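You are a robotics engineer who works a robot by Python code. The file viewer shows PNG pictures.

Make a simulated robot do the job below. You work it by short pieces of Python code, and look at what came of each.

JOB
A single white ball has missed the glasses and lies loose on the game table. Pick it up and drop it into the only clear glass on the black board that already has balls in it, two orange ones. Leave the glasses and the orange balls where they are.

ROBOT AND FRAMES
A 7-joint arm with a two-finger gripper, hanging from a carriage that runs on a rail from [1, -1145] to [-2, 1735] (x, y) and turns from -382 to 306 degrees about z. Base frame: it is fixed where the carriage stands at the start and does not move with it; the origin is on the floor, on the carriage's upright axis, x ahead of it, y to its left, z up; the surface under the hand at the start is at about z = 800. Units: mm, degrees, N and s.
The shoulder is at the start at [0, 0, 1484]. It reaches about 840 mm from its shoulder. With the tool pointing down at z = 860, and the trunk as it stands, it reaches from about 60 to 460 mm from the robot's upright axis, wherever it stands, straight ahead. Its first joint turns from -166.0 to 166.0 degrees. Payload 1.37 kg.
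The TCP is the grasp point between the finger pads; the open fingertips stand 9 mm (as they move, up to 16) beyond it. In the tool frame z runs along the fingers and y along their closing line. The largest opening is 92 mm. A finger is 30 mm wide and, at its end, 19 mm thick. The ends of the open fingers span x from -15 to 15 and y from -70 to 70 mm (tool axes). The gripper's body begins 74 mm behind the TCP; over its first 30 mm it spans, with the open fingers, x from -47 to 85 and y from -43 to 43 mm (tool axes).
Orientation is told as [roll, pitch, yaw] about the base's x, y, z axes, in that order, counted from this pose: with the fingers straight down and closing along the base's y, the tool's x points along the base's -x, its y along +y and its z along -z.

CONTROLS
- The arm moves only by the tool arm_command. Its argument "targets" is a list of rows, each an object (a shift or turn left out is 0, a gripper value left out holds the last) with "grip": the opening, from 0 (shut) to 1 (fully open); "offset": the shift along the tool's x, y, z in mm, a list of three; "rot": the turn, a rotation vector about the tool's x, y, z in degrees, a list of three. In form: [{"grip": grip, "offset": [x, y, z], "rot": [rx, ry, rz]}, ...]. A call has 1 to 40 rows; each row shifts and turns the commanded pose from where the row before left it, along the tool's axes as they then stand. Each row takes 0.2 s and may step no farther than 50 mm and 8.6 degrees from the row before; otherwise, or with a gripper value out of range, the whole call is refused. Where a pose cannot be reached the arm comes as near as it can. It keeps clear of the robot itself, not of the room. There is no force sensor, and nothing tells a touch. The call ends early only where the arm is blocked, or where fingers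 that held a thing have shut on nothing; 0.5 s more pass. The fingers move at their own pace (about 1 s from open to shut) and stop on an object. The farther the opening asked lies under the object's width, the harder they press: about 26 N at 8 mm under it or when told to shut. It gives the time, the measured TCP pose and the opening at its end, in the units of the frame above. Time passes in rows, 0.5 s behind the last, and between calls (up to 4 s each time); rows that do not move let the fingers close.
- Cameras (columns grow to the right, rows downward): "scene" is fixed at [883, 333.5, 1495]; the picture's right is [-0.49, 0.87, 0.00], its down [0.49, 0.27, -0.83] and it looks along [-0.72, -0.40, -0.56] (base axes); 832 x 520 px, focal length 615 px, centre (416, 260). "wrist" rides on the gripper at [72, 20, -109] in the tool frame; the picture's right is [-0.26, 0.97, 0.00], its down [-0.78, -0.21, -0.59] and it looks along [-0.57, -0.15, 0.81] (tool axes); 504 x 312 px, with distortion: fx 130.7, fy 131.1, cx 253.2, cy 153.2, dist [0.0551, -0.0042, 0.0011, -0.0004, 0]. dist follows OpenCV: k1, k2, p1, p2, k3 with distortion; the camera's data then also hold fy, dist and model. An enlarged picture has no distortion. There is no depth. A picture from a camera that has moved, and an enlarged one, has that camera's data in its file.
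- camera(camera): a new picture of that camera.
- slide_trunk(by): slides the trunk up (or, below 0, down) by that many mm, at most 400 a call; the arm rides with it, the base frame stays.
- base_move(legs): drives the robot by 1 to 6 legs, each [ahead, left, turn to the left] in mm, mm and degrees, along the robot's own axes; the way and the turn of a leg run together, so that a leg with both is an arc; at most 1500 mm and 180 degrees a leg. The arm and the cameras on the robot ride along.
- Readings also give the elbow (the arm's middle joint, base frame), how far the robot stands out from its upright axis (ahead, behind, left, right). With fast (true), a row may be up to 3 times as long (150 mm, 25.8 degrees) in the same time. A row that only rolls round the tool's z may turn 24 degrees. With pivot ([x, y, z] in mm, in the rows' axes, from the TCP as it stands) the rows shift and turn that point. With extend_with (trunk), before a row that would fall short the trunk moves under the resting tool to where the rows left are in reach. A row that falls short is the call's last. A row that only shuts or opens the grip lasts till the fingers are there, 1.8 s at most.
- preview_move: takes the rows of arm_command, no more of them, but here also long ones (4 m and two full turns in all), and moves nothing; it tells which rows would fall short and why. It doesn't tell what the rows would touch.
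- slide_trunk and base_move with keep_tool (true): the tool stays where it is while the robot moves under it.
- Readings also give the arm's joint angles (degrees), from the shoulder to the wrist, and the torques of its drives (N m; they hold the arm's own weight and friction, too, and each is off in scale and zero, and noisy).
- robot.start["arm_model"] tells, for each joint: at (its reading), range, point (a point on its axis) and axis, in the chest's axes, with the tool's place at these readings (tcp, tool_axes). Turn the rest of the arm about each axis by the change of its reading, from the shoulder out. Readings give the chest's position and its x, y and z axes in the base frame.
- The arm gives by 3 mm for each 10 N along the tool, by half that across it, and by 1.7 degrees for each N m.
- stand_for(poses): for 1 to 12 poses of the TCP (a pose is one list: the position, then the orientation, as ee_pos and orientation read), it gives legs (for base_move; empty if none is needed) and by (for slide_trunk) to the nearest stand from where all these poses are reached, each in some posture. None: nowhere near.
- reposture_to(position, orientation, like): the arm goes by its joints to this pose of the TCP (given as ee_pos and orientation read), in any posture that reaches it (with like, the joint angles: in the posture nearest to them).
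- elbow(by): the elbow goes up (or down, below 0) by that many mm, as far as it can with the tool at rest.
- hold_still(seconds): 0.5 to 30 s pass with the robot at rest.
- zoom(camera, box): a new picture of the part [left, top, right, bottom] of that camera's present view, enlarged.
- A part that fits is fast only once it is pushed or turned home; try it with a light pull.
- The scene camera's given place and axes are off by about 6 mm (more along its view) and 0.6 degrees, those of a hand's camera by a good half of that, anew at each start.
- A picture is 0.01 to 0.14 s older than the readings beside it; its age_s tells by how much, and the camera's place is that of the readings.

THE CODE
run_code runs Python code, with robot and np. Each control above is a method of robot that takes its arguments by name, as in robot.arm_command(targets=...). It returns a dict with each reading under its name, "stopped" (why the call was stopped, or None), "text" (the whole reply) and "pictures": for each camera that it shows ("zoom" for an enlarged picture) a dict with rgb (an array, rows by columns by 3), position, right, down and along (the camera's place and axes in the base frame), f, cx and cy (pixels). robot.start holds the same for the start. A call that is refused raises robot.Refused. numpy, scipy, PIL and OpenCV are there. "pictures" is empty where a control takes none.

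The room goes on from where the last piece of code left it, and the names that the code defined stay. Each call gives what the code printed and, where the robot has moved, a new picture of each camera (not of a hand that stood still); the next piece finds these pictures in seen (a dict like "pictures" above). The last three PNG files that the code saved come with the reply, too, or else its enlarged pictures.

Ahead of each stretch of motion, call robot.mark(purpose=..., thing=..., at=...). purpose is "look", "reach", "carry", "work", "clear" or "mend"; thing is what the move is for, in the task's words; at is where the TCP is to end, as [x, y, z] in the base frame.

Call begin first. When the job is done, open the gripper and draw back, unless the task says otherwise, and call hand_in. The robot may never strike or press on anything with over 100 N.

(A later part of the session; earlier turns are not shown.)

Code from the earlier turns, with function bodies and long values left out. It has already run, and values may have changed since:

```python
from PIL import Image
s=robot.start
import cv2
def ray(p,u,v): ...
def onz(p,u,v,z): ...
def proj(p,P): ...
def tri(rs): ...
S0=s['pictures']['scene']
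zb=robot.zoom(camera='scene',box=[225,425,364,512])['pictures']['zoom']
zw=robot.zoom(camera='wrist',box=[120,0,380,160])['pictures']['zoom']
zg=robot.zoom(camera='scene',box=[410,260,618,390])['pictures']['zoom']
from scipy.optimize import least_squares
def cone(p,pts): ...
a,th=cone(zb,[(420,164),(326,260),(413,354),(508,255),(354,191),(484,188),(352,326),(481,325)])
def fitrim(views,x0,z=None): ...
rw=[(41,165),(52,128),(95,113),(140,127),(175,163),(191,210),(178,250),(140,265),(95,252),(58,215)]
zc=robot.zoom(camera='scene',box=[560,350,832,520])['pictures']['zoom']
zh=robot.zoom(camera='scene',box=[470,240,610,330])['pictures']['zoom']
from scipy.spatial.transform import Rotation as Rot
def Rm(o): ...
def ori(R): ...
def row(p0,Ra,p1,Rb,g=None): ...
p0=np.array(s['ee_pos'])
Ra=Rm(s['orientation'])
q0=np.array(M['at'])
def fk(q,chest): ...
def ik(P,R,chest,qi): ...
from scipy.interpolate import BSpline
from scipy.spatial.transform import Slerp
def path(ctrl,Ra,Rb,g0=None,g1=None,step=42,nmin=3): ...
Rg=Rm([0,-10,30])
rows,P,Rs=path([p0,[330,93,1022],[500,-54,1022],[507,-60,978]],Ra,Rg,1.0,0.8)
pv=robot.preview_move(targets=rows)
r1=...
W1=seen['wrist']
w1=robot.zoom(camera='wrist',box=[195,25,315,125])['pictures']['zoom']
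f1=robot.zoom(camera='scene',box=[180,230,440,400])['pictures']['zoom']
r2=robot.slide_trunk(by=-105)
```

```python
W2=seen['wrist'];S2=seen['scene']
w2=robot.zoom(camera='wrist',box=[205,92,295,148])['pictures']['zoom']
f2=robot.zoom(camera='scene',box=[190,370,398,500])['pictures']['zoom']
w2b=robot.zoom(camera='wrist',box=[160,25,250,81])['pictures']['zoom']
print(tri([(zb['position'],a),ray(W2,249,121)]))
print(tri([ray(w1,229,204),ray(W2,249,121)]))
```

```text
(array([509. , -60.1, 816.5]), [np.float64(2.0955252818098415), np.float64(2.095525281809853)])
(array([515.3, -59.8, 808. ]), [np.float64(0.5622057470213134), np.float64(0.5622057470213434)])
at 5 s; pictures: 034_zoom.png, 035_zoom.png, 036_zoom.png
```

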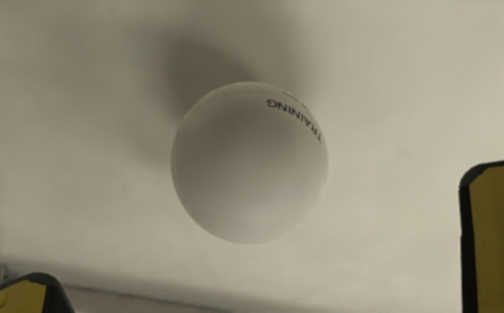

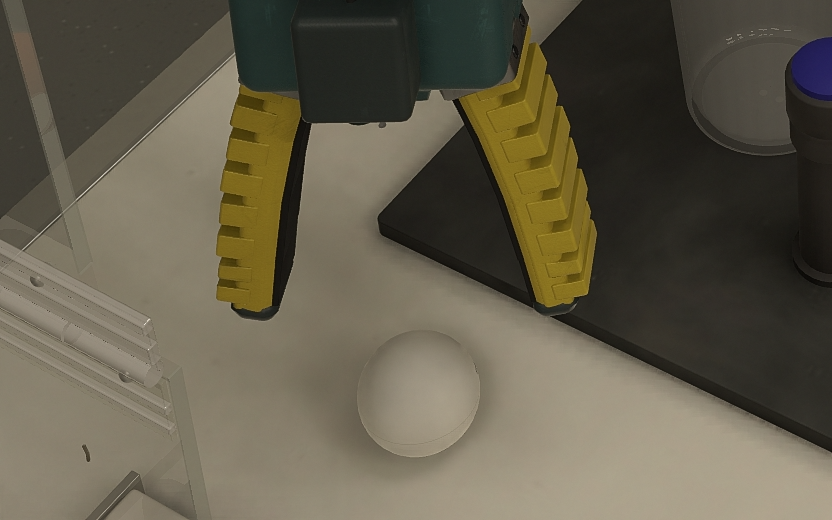

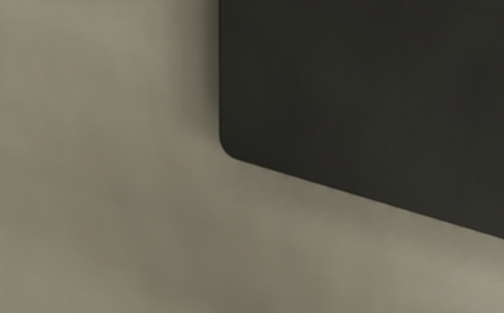

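```python
b_w2=[(249,81),(171,162),(249,244),(328,163),(193,105),(305,105),(194,219),(305,220)]
b_w1=[(228,168),(197,203),(230,241),(262,206)]
b_zb=[(420,164),(326,260),(413,354),(508,255),(354,191),(484,188),(352,326),(481,325)]
o_zc=[(318,357),(271,403),(325,457),(372,412)]
for p,pts in((w2,b_w2),(w1,b_w1),(zc,o_zc)):
    aa,t=cone(p,pts);print(p['position']+aa*20/np.sin(t))
rs2=[(257,108),(288,157),(330,176),(385,184),(440,176),(478,154),(490,122),(471,86),(430,60),(360,46),(300,57),(271,78)]
def adj(p,x):
    A=np.array([p['right'],p['down'],p['along']]).T
    B=A@Rot.from_rotvec(np.radians(x[3:6])).as_matrix()
    q=dict(p);q['position']=p['position']+A@x[:3];q['right'],q['down'],q['along']=B.T;return q
def dray(p,uv,P):
    o,d=ray(p,*uv);return np.linalg.norm(np.cross(P-o,d))
tips=[(zh,(137,322),(657,480),s,91.7,9),(f1,(204,486),(453,482),r1,73.7,12),(f2,(255,312),(556,307),r2,73.7,12)]
def res(x):
    xs,xw=x[:6],x[6:12];B=x[12:15];O=x[15:18];G=x[18:22];C=x[22:25];dz=x[25]
    r=list(xs/np.array([4,4,7,.4,.4,.4]))+list(xw/np.array([2,2,4,.25,.25,.25]))+[dz/3]
    r+=[(dray(adj(zb,xs),uv,B)-20)/.3 for uv in b_zb]
    r+=[(dray(adj(w2,xw),uv,B)-20)/.4 for uv in b_w2]
    r+=[(dray(adj(w1,xw),uv,B)-20)/1. for uv in b_w1]
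    r+=[(dray(adj(zc,xs),uv,O)-20)/.5 for uv in o_zc]
    r+=list((proj(adj(zw,xw),O)-(454.5,183.3))/1.2)+[(O[2]-B[2])/1.]
    for p,xx,pts in((zg,xs,rs2),(zw,xw,rw)):
        for u,v in pts:
            P=onz(adj(p,xx),u,v,G[2]);r.append((np.hypot(*(P[:2]-G[:2]))-G[3])/1.2)
    r+=list((proj(adj(f2,xs),C)-(378,220))/3)+list((proj(adj(w2b,xw),C)-(223,150))/5)+list((proj(adj(w1,xw),C)-(125,44))/2)
    for p,u1,u2,rr,gap,ext in tips:
        R=Rm(rr['orientation']);T=np.array(rr['ee_pos'])
        m=sum(proj(adj(p,xs),T+R@[0,sg*(gap/2+9),ext+dz]) for sg in(-1,1))/2
        r+=list((m-(np.array(u1)+u2)/2)/(p['f']/800*2.))
    return r
x0=np.r_[np.zeros(12),510,-60,814,297,368,815,199,97,960,41,454,-121,805,0]
o=least_squares(res,x0);sd=np.sqrt(np.diag(np.linalg.inv(o.jac.T@o.jac)))
np.set_printoptions(precision=2)
print(o.x[:12]);print('ball',o.x[12:15],sd[12:15],'orange',o.x[15:18],'rim',o.x[18:22],sd[18:22],'corner',o.x[22:25],o.x[25]);print(np.round(o.fun,1))
X=o.x
```

```text
[518.9 -58.3 803.7]
[518.7 -57.8 800.7]
[286.1 372.  806.8]
[  0.13  -0.44  -3.71  -0.18   0.03   0.23   1.6   -1.03 -11.77  -0.05  -0.01  -0.08]
ball [509.23 -59.7  812.18] [1.46 1.39 2.13] orange [296.1  373.94 812.08] rim [195.16  96.03 959.95  41.92] [1.86 1.33 2.34 0.32] corner [ 450.05 -127.15  799.04] 4.5640884157432895
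[ 0.  -0.1 -0.5 -0.4  0.1  0.6  0.8 -0.5 -2.9 -0.2 -0.1 -0.3  1.5 -0.7 -0.2  0.5 -1.   1.3  0.2 -1.4  1.1 -0.4 -0.4  0.3 -0.6 -0.2 -0.5 -0.3 -0.3  0.7 -0.7
 -0.8 -0.2 -0.2 -0.4 -0.2 -0.4  0.1  0.  -0.1  0.2  0.3 -0.1 -0.3 -0.1  0.4  0.2 -0.3 -0.2  0.4  0.3 -0.3 -0.5  0.7  0.3  0.3 -0.6 -0.6  0.4  0.5  0.1 -1.2
 -0.  -0.   0.2 -0.1 -0.2  0.   0.  -0.6  0.2 -0.   1.  -0.9]
at 5 s; pictures: none, as the robot has not moved
```

```python
wf=robot.zoom(camera='wrist',box=[170,100,340,205])['pictures']['zoom']
R=Rm(r2['orientation']);T=np.array(r2['ee_pos'])
def draw(p,sets,name,sc=2):
    im=cv2.resize(np.ascontiguousarray(p['rgb']),None,fx=sc,fy=sc,interpolation=cv2.INTER_CUBIC)
    for cam,pts,col in sets:
        for P in pts:
            u=proj(cam,P)*sc;cv2.circle(im,(int(round(u[0])),int(round(u[1]))),3,col,-1)
    Image.fromarray(im).save(name)
pts=[T+R@[x,sg*36.85,z] for x in(-15,0,15) for sg in(-1,1) for z in (0,13)]+[T]
draw(wf,[(wf,pts,(255,0,0)),(adj(wf,X[6:12]),pts,(0,255,0))],'wf.png')
draw(f2,[(f2,pts,(255,0,0)),(adj(f2,X[:6]),pts,(0,255,0))],'sf.png',1.5)
```

```text
at 5 s; pictures: wf.png, sf.png
```

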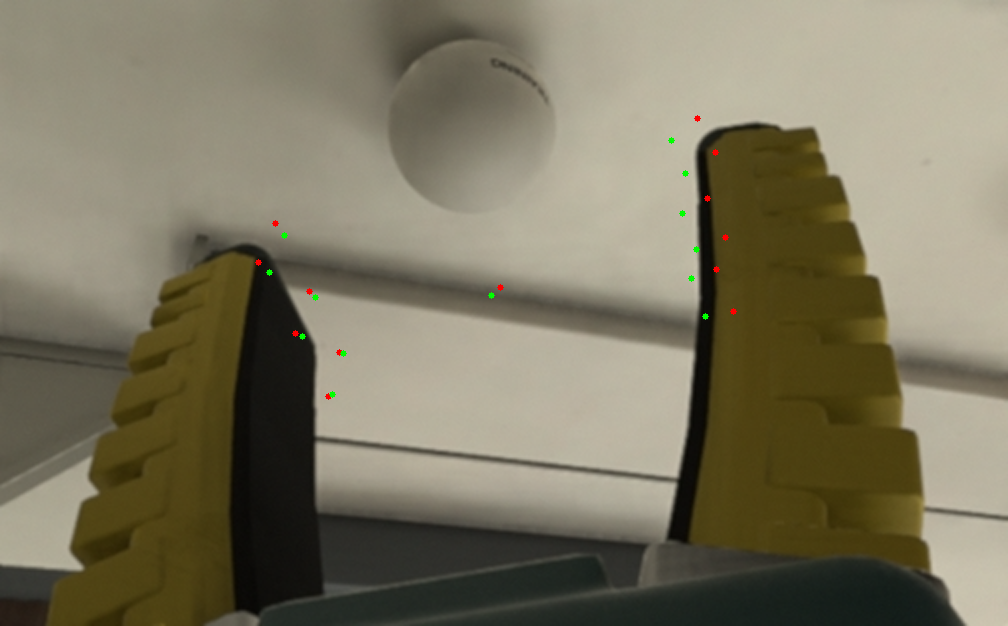

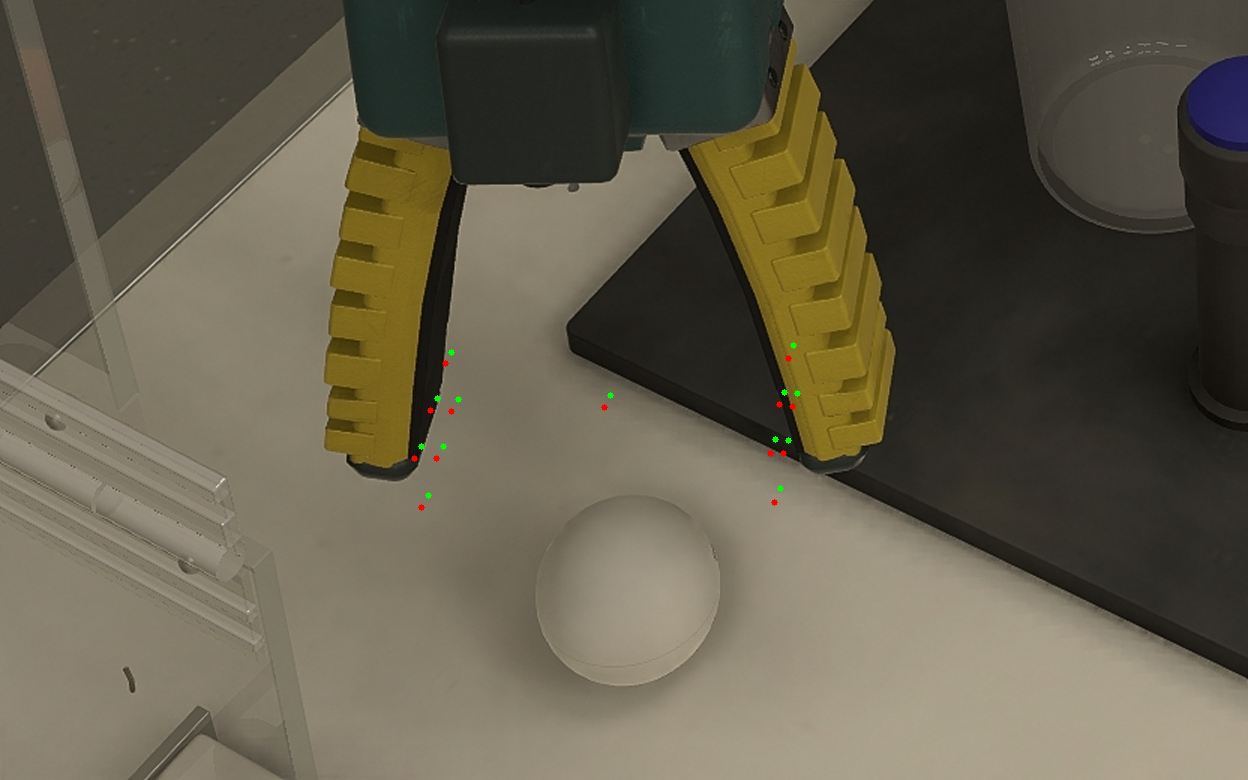

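```python
pc=np.array([506.2,-59.5,872.9]);pg=np.array([510.3,-59.6,814.5])
rows,P,Rs=path([pc,pg],Rg,Rg,0.8,0.7,step=20)
rows.append({'grip':0.37});rows.append({})
pv=robot.preview_move(targets=rows);print(pv['text'],P)
if 'every row is in reach' in pv['text']:
    robot.mark(purpose='reach',thing='white ball',at=pg.tolist())
    r3=robot.arm_command(targets=rows);print(r3['text'])
    robot.zoom(camera='scene',box=[190,380,398,510]);w3=robot.zoom(camera='wrist',box=[170,100,340,205])['pictures']['zoom']
```

```text
every row is in reach [[506.2  -59.5  872.9 ]
 [506.57 -59.51 867.68]
 [507.57 -59.53 853.43]
 [508.93 -59.57 833.97]
 [509.93 -59.59 819.72]
 [510.3  -59.6  814.5 ]]
time_s: 6.9
ee_pos: [509.5, -57.3, 814.8]
orientation: [0.1, -9.9, 30.0]
finger_gap: 36.0
joint angles: [2.2, 31.8, 6.5, 37.5, 5.8, -67.3, -34.0]
joint torques: [0.5, 24.03, 7.72, 8.25, -0.55, 0.2, -0.15]
elbow: [208.1, -8.4, 1145.8]
joints allow a turn about the tool's z of: [200.0, -130.0]
trunk travel left (down, up): [-418.0, 242.0]
robot x, y, heading: [1.2, -1.7, -0.0]
stands out: [545.0, 94.0, 98.0, 117.0]
chest position: [-0.2, -0.1, 1379.5]
chest axes: [[1.0, 0.0, 0.0], [0.0, 1.0, 0.0], [0.0, 0.0, 1.0]]
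at 7 s; pictures: scene, wrist, 040_zoom.png, 041_zoom.png
```

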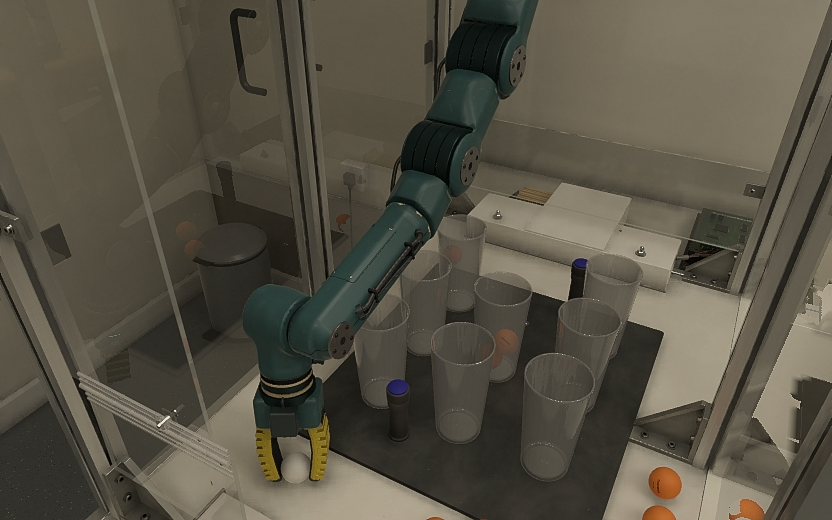

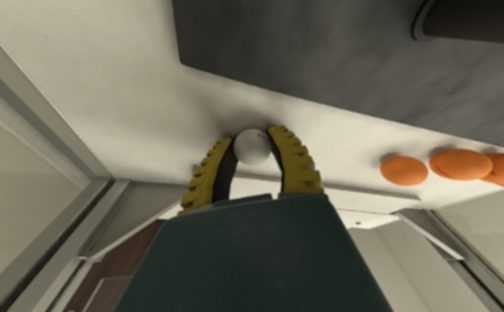

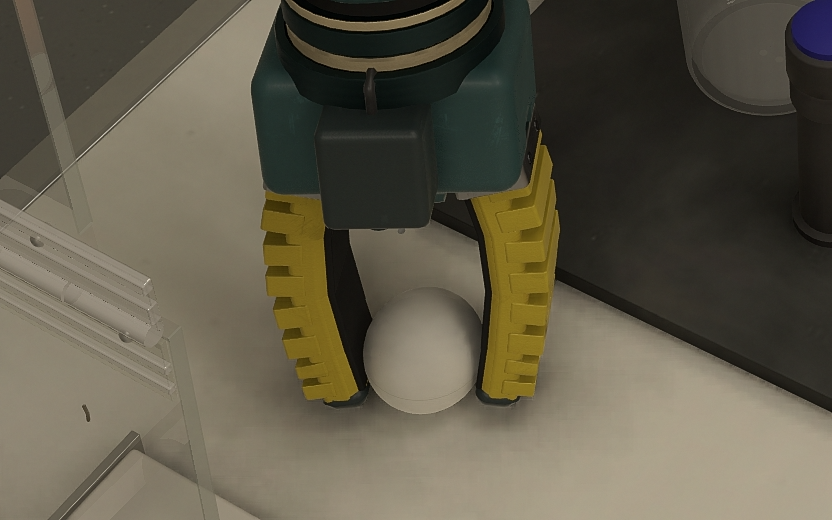

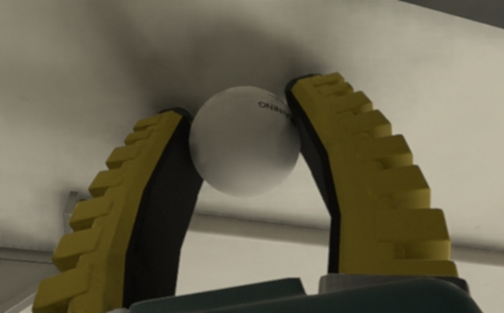

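```python
pd=np.array([195.5,96,990.])
pstart=np.array([510,-58.5,814.7])
rows,P,Rs=path([pstart,[508,-58,900],[500,-54,1025],[340,24,1020],[212,88,1016],pd],Rg,Rg,step=44)
print(P)
q=np.array(r3['joint angles'])
for p in P[::3].tolist()+[pd]:
    q,e=ik(np.array(p),Rg,np.array(r3['chest position']),q);print(np.round(q),round(e,1),fk(q,np.array(r3['chest position']))[2][2:4].round().tolist())
pv=robot.preview_move(targets=rows);print(pv['text'])
if 'every row is in reach' in pv['text']:
    robot.mark(purpose='carry',thing='white ball to the glass with two orange balls',at=pd.tolist())
    r4=robot.arm_command(targets=rows);print(r4['text'])
    s4=robot.zoom(camera='scene',box=[400,220,640,390])['pictures']['zoom'];w4=robot.zoom(camera='wrist',box=[160,70,350,200])['pictures']['zoom']
```

```text
[[ 510.    -58.5   814.7 ]
 [ 509.74  -58.43  825.38]
 [ 508.92  -58.17  854.55]
 [ 507.5   -57.62  894.38]
 [ 505.57  -56.77  935.6 ]
 [ 501.94  -54.98  976.6 ]
 [ 480.55  -44.53 1009.07]
 [ 445.47  -27.42 1021.41]
 [ 408.42   -9.35 1022.14]
 [ 371.37    8.78 1020.98]
 [ 334.36   27.01 1019.82]
 [ 297.4    45.33 1018.67]
 [ 260.51   63.74 1017.1 ]
 [ 225.39   81.25 1010.51]
 [ 202.05   92.8   997.76]
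 [ 195.5    96.    990.  ]]
[  2.  32.   6.  37.   6. -67. -34.] 0.0 [[83.0, -3.0, 1248.0], [208.0, -8.0, 1148.0]]
[  2.  21.  19.  53.   5. -85. -32.] 0.0 [[56.0, -2.0, 1234.0], [183.0, -7.0, 1137.0]]
[   0.   12.   33.   70.    5. -107.  -29.] 0.0 [[32.0, -0.0, 1227.0], [167.0, -1.0, 1141.0]]
[  -8.  -13.   42.   95.    4. -115.  -20.] 0.0 [[-36.0, -5.0, 1228.0], [69.0, 10.0, 1109.0]]
[ -26.  -35.   41.  118.    1. -115.   -3.] 0.0 [[-80.0, -39.0, 1252.0], [-33.0, -16.0, 1101.0]]
[ -45.  -46.   36.  126.   -3. -106.   14.] 0.0 [[-80.0, -80.0, 1272.0], [-76.0, -76.0, 1112.0]]
[ -45.  -46.   36.  126.   -3. -106.   14.] 0.0 [[-80.0, -80.0, 1272.0], [-76.0, -76.0, 1112.0]]
every row is in reach
time_s: 10.3
ee_pos: [194.7, 94.6, 987.7]
orientation: [0.0, -9.9, 30.0]
finger_gap: 36.0
joint angles: [-45.1, -48.7, 38.6, 125.0, -2.8, -105.2, 14.1]
joint torques: [0.76, 0.5, 4.64, 9.08, -0.58, 0.3, -0.19]
elbow: [-81.5, -79.5, 1113.6]
joints allow a turn about the tool's z of: [150.0, -180.0]
trunk travel left (down, up): [-418.0, 242.0]
robot x, y, heading: [1.2, -1.7, -0.0]
stands out: [325.0, 166.0, 170.0, 166.0]
chest position: [-0.2, -0.1, 1379.5]
chest axes: [[1.0, 0.0, 0.0], [0.0, 1.0, 0.0], [0.0, 0.0, 1.0]]
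at 10 s; pictures: scene, wrist, 045_zoom.png, 046_zoom.png
```

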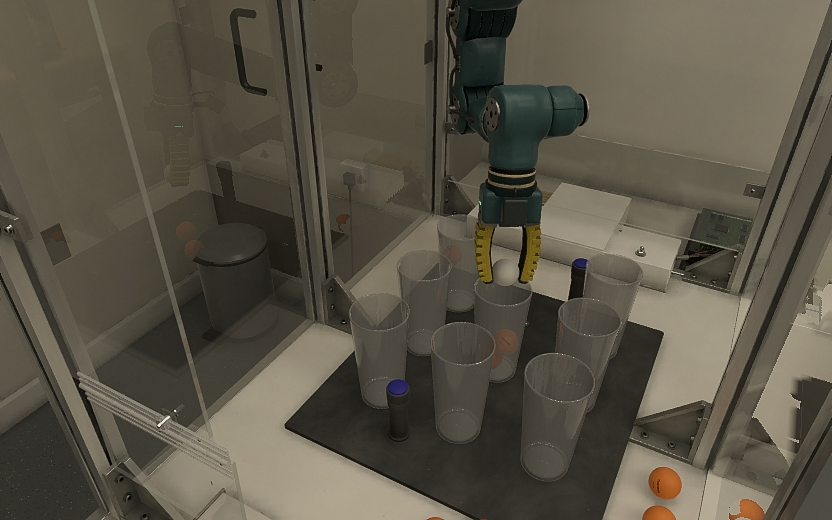

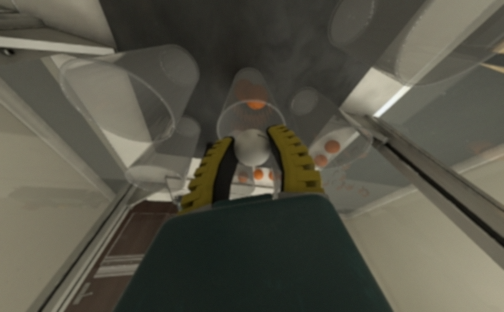

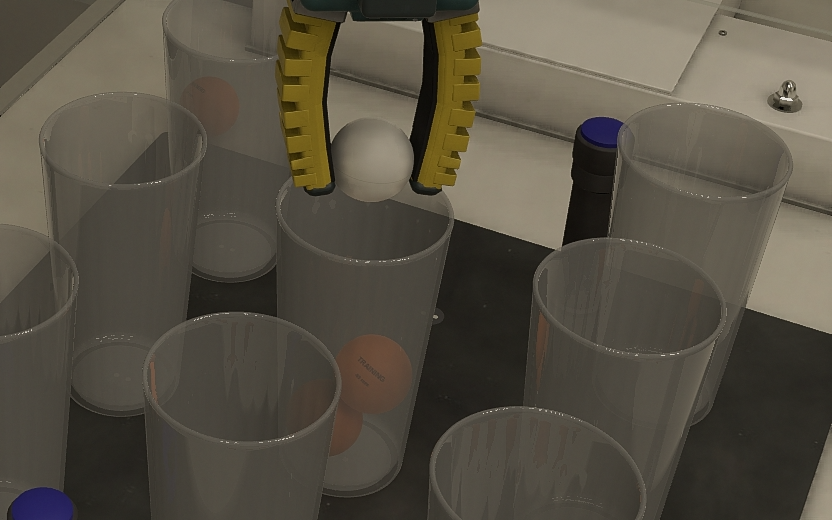

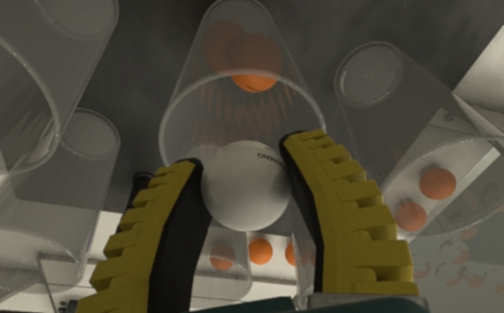

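```python
sa=adj(s4,X[:6]);wa=adj(w4,X[6:12])
print('ball',tri([ray(sa,372,160),ray(wa,247,185)]))
print('rim',fitrim([(adj(zg,X[:6]),rs2),(wa,[(160,148),(168,110),(195,81),(240,68),(290,80),(318,109)])],[195,96,960,42]))
```

```text
ball (array([193.15,  96.04, 987.27]), [np.float64(0.4999239556344169), np.float64(0.4999239556344583)])
rim (array([194.59,  95.54, 959.47,  42.03]), array([-0.1,  0.2, -0.2, -0.3,  0. ,  0.6,  0.4, -0.2, -0.2,  0.3,  0.1, -0.6,  0.4, -0.2,  0.4,  0.3, -0.2, -0.8]))
at 10 s; pictures: none, as the robot has not moved
```

```python
robot.mark(purpose='clear',thing='white ball',at=[195,95,1093])
r5=robot.arm_command(targets=[{'grip':0.7}]);print(r5['finger_gap'],r5['ee_pos'],r5['stopped'])
r6=robot.slide_trunk(by=105);print(r6['text'])
e1=robot.zoom(camera='scene',box=[410,260,618,390])['pictures']['zoom']
e2=robot.zoom(camera='wrist',box=[170,30,340,135])['pictures']['zoom']
e3=robot.zoom(camera='scene',box=[260,190,700,520])['pictures']['zoom']
```

```text
64.9 [194.8, 94.6, 987.6] None
time_s: 12.9
ee_pos: [194.6, 95.5, 1093.8]
orientation: [0.0, -9.9, 30.0]
finger_gap: 64.9
joint angles: [-44.9, -53.6, 45.2, 120.9, -2.7, -102.9, 14.1]
joint torques: [0.32, 0.02, 4.96, 9.1, -0.66, 0.14, -0.17]
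elbow: [-78.1, -82.0, 1232.0]
trunk travel left (down, up): [-523.0, 137.0]
robot x, y, heading: [1.2, -1.7, -0.0]
stands out: [325.0, 171.0, 169.0, 171.0]
chest position: [-0.8, -0.5, 1482.8]
chest axes: [[1.0, 0.0, 0.0], [0.0, 1.0, 0.0], [0.0, 0.0, 1.0]]
at 13 s; pictures: scene, wrist, 050_zoom.png, 051_zoom.png, 052_zoom.png
```

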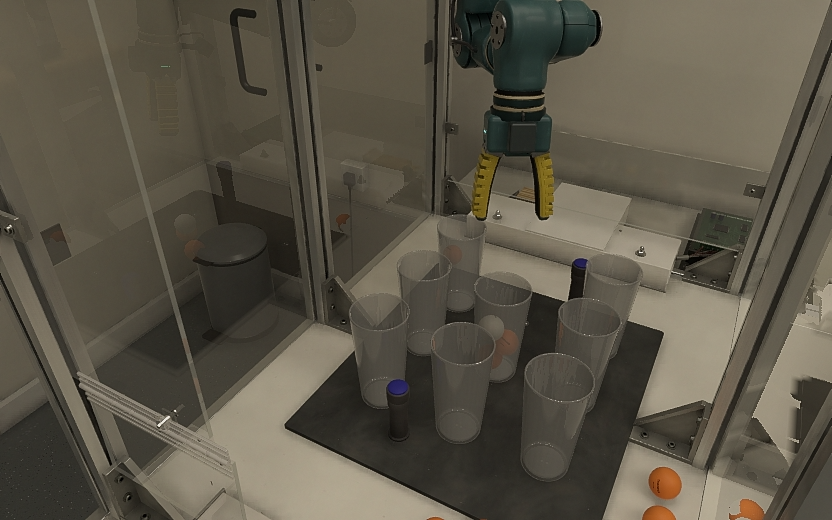

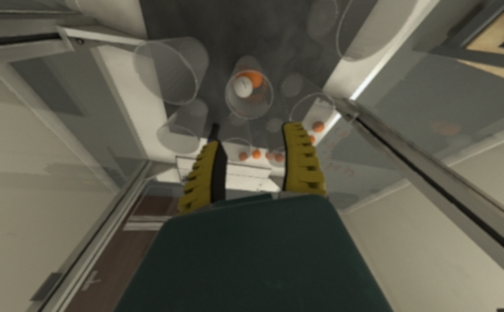

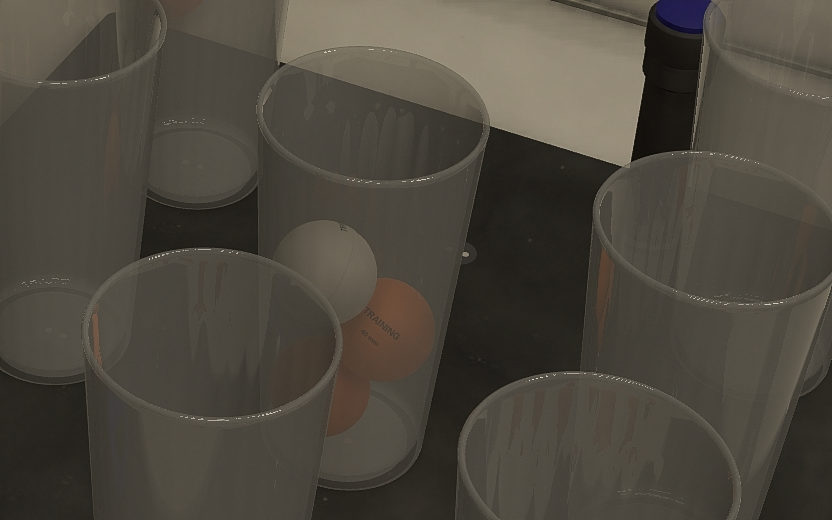

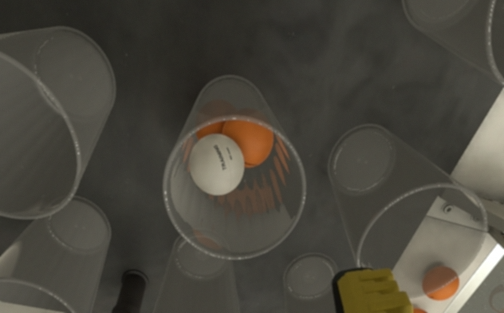

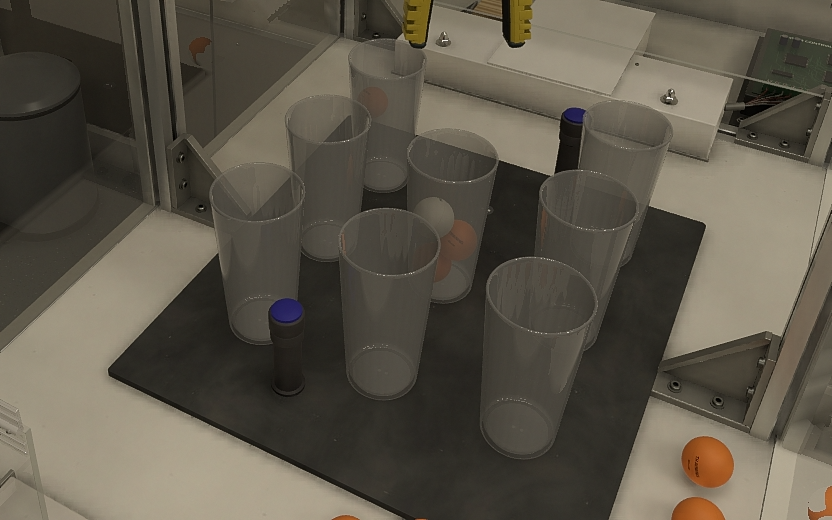

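Request:
hand_in()

```text
Handed in.
```

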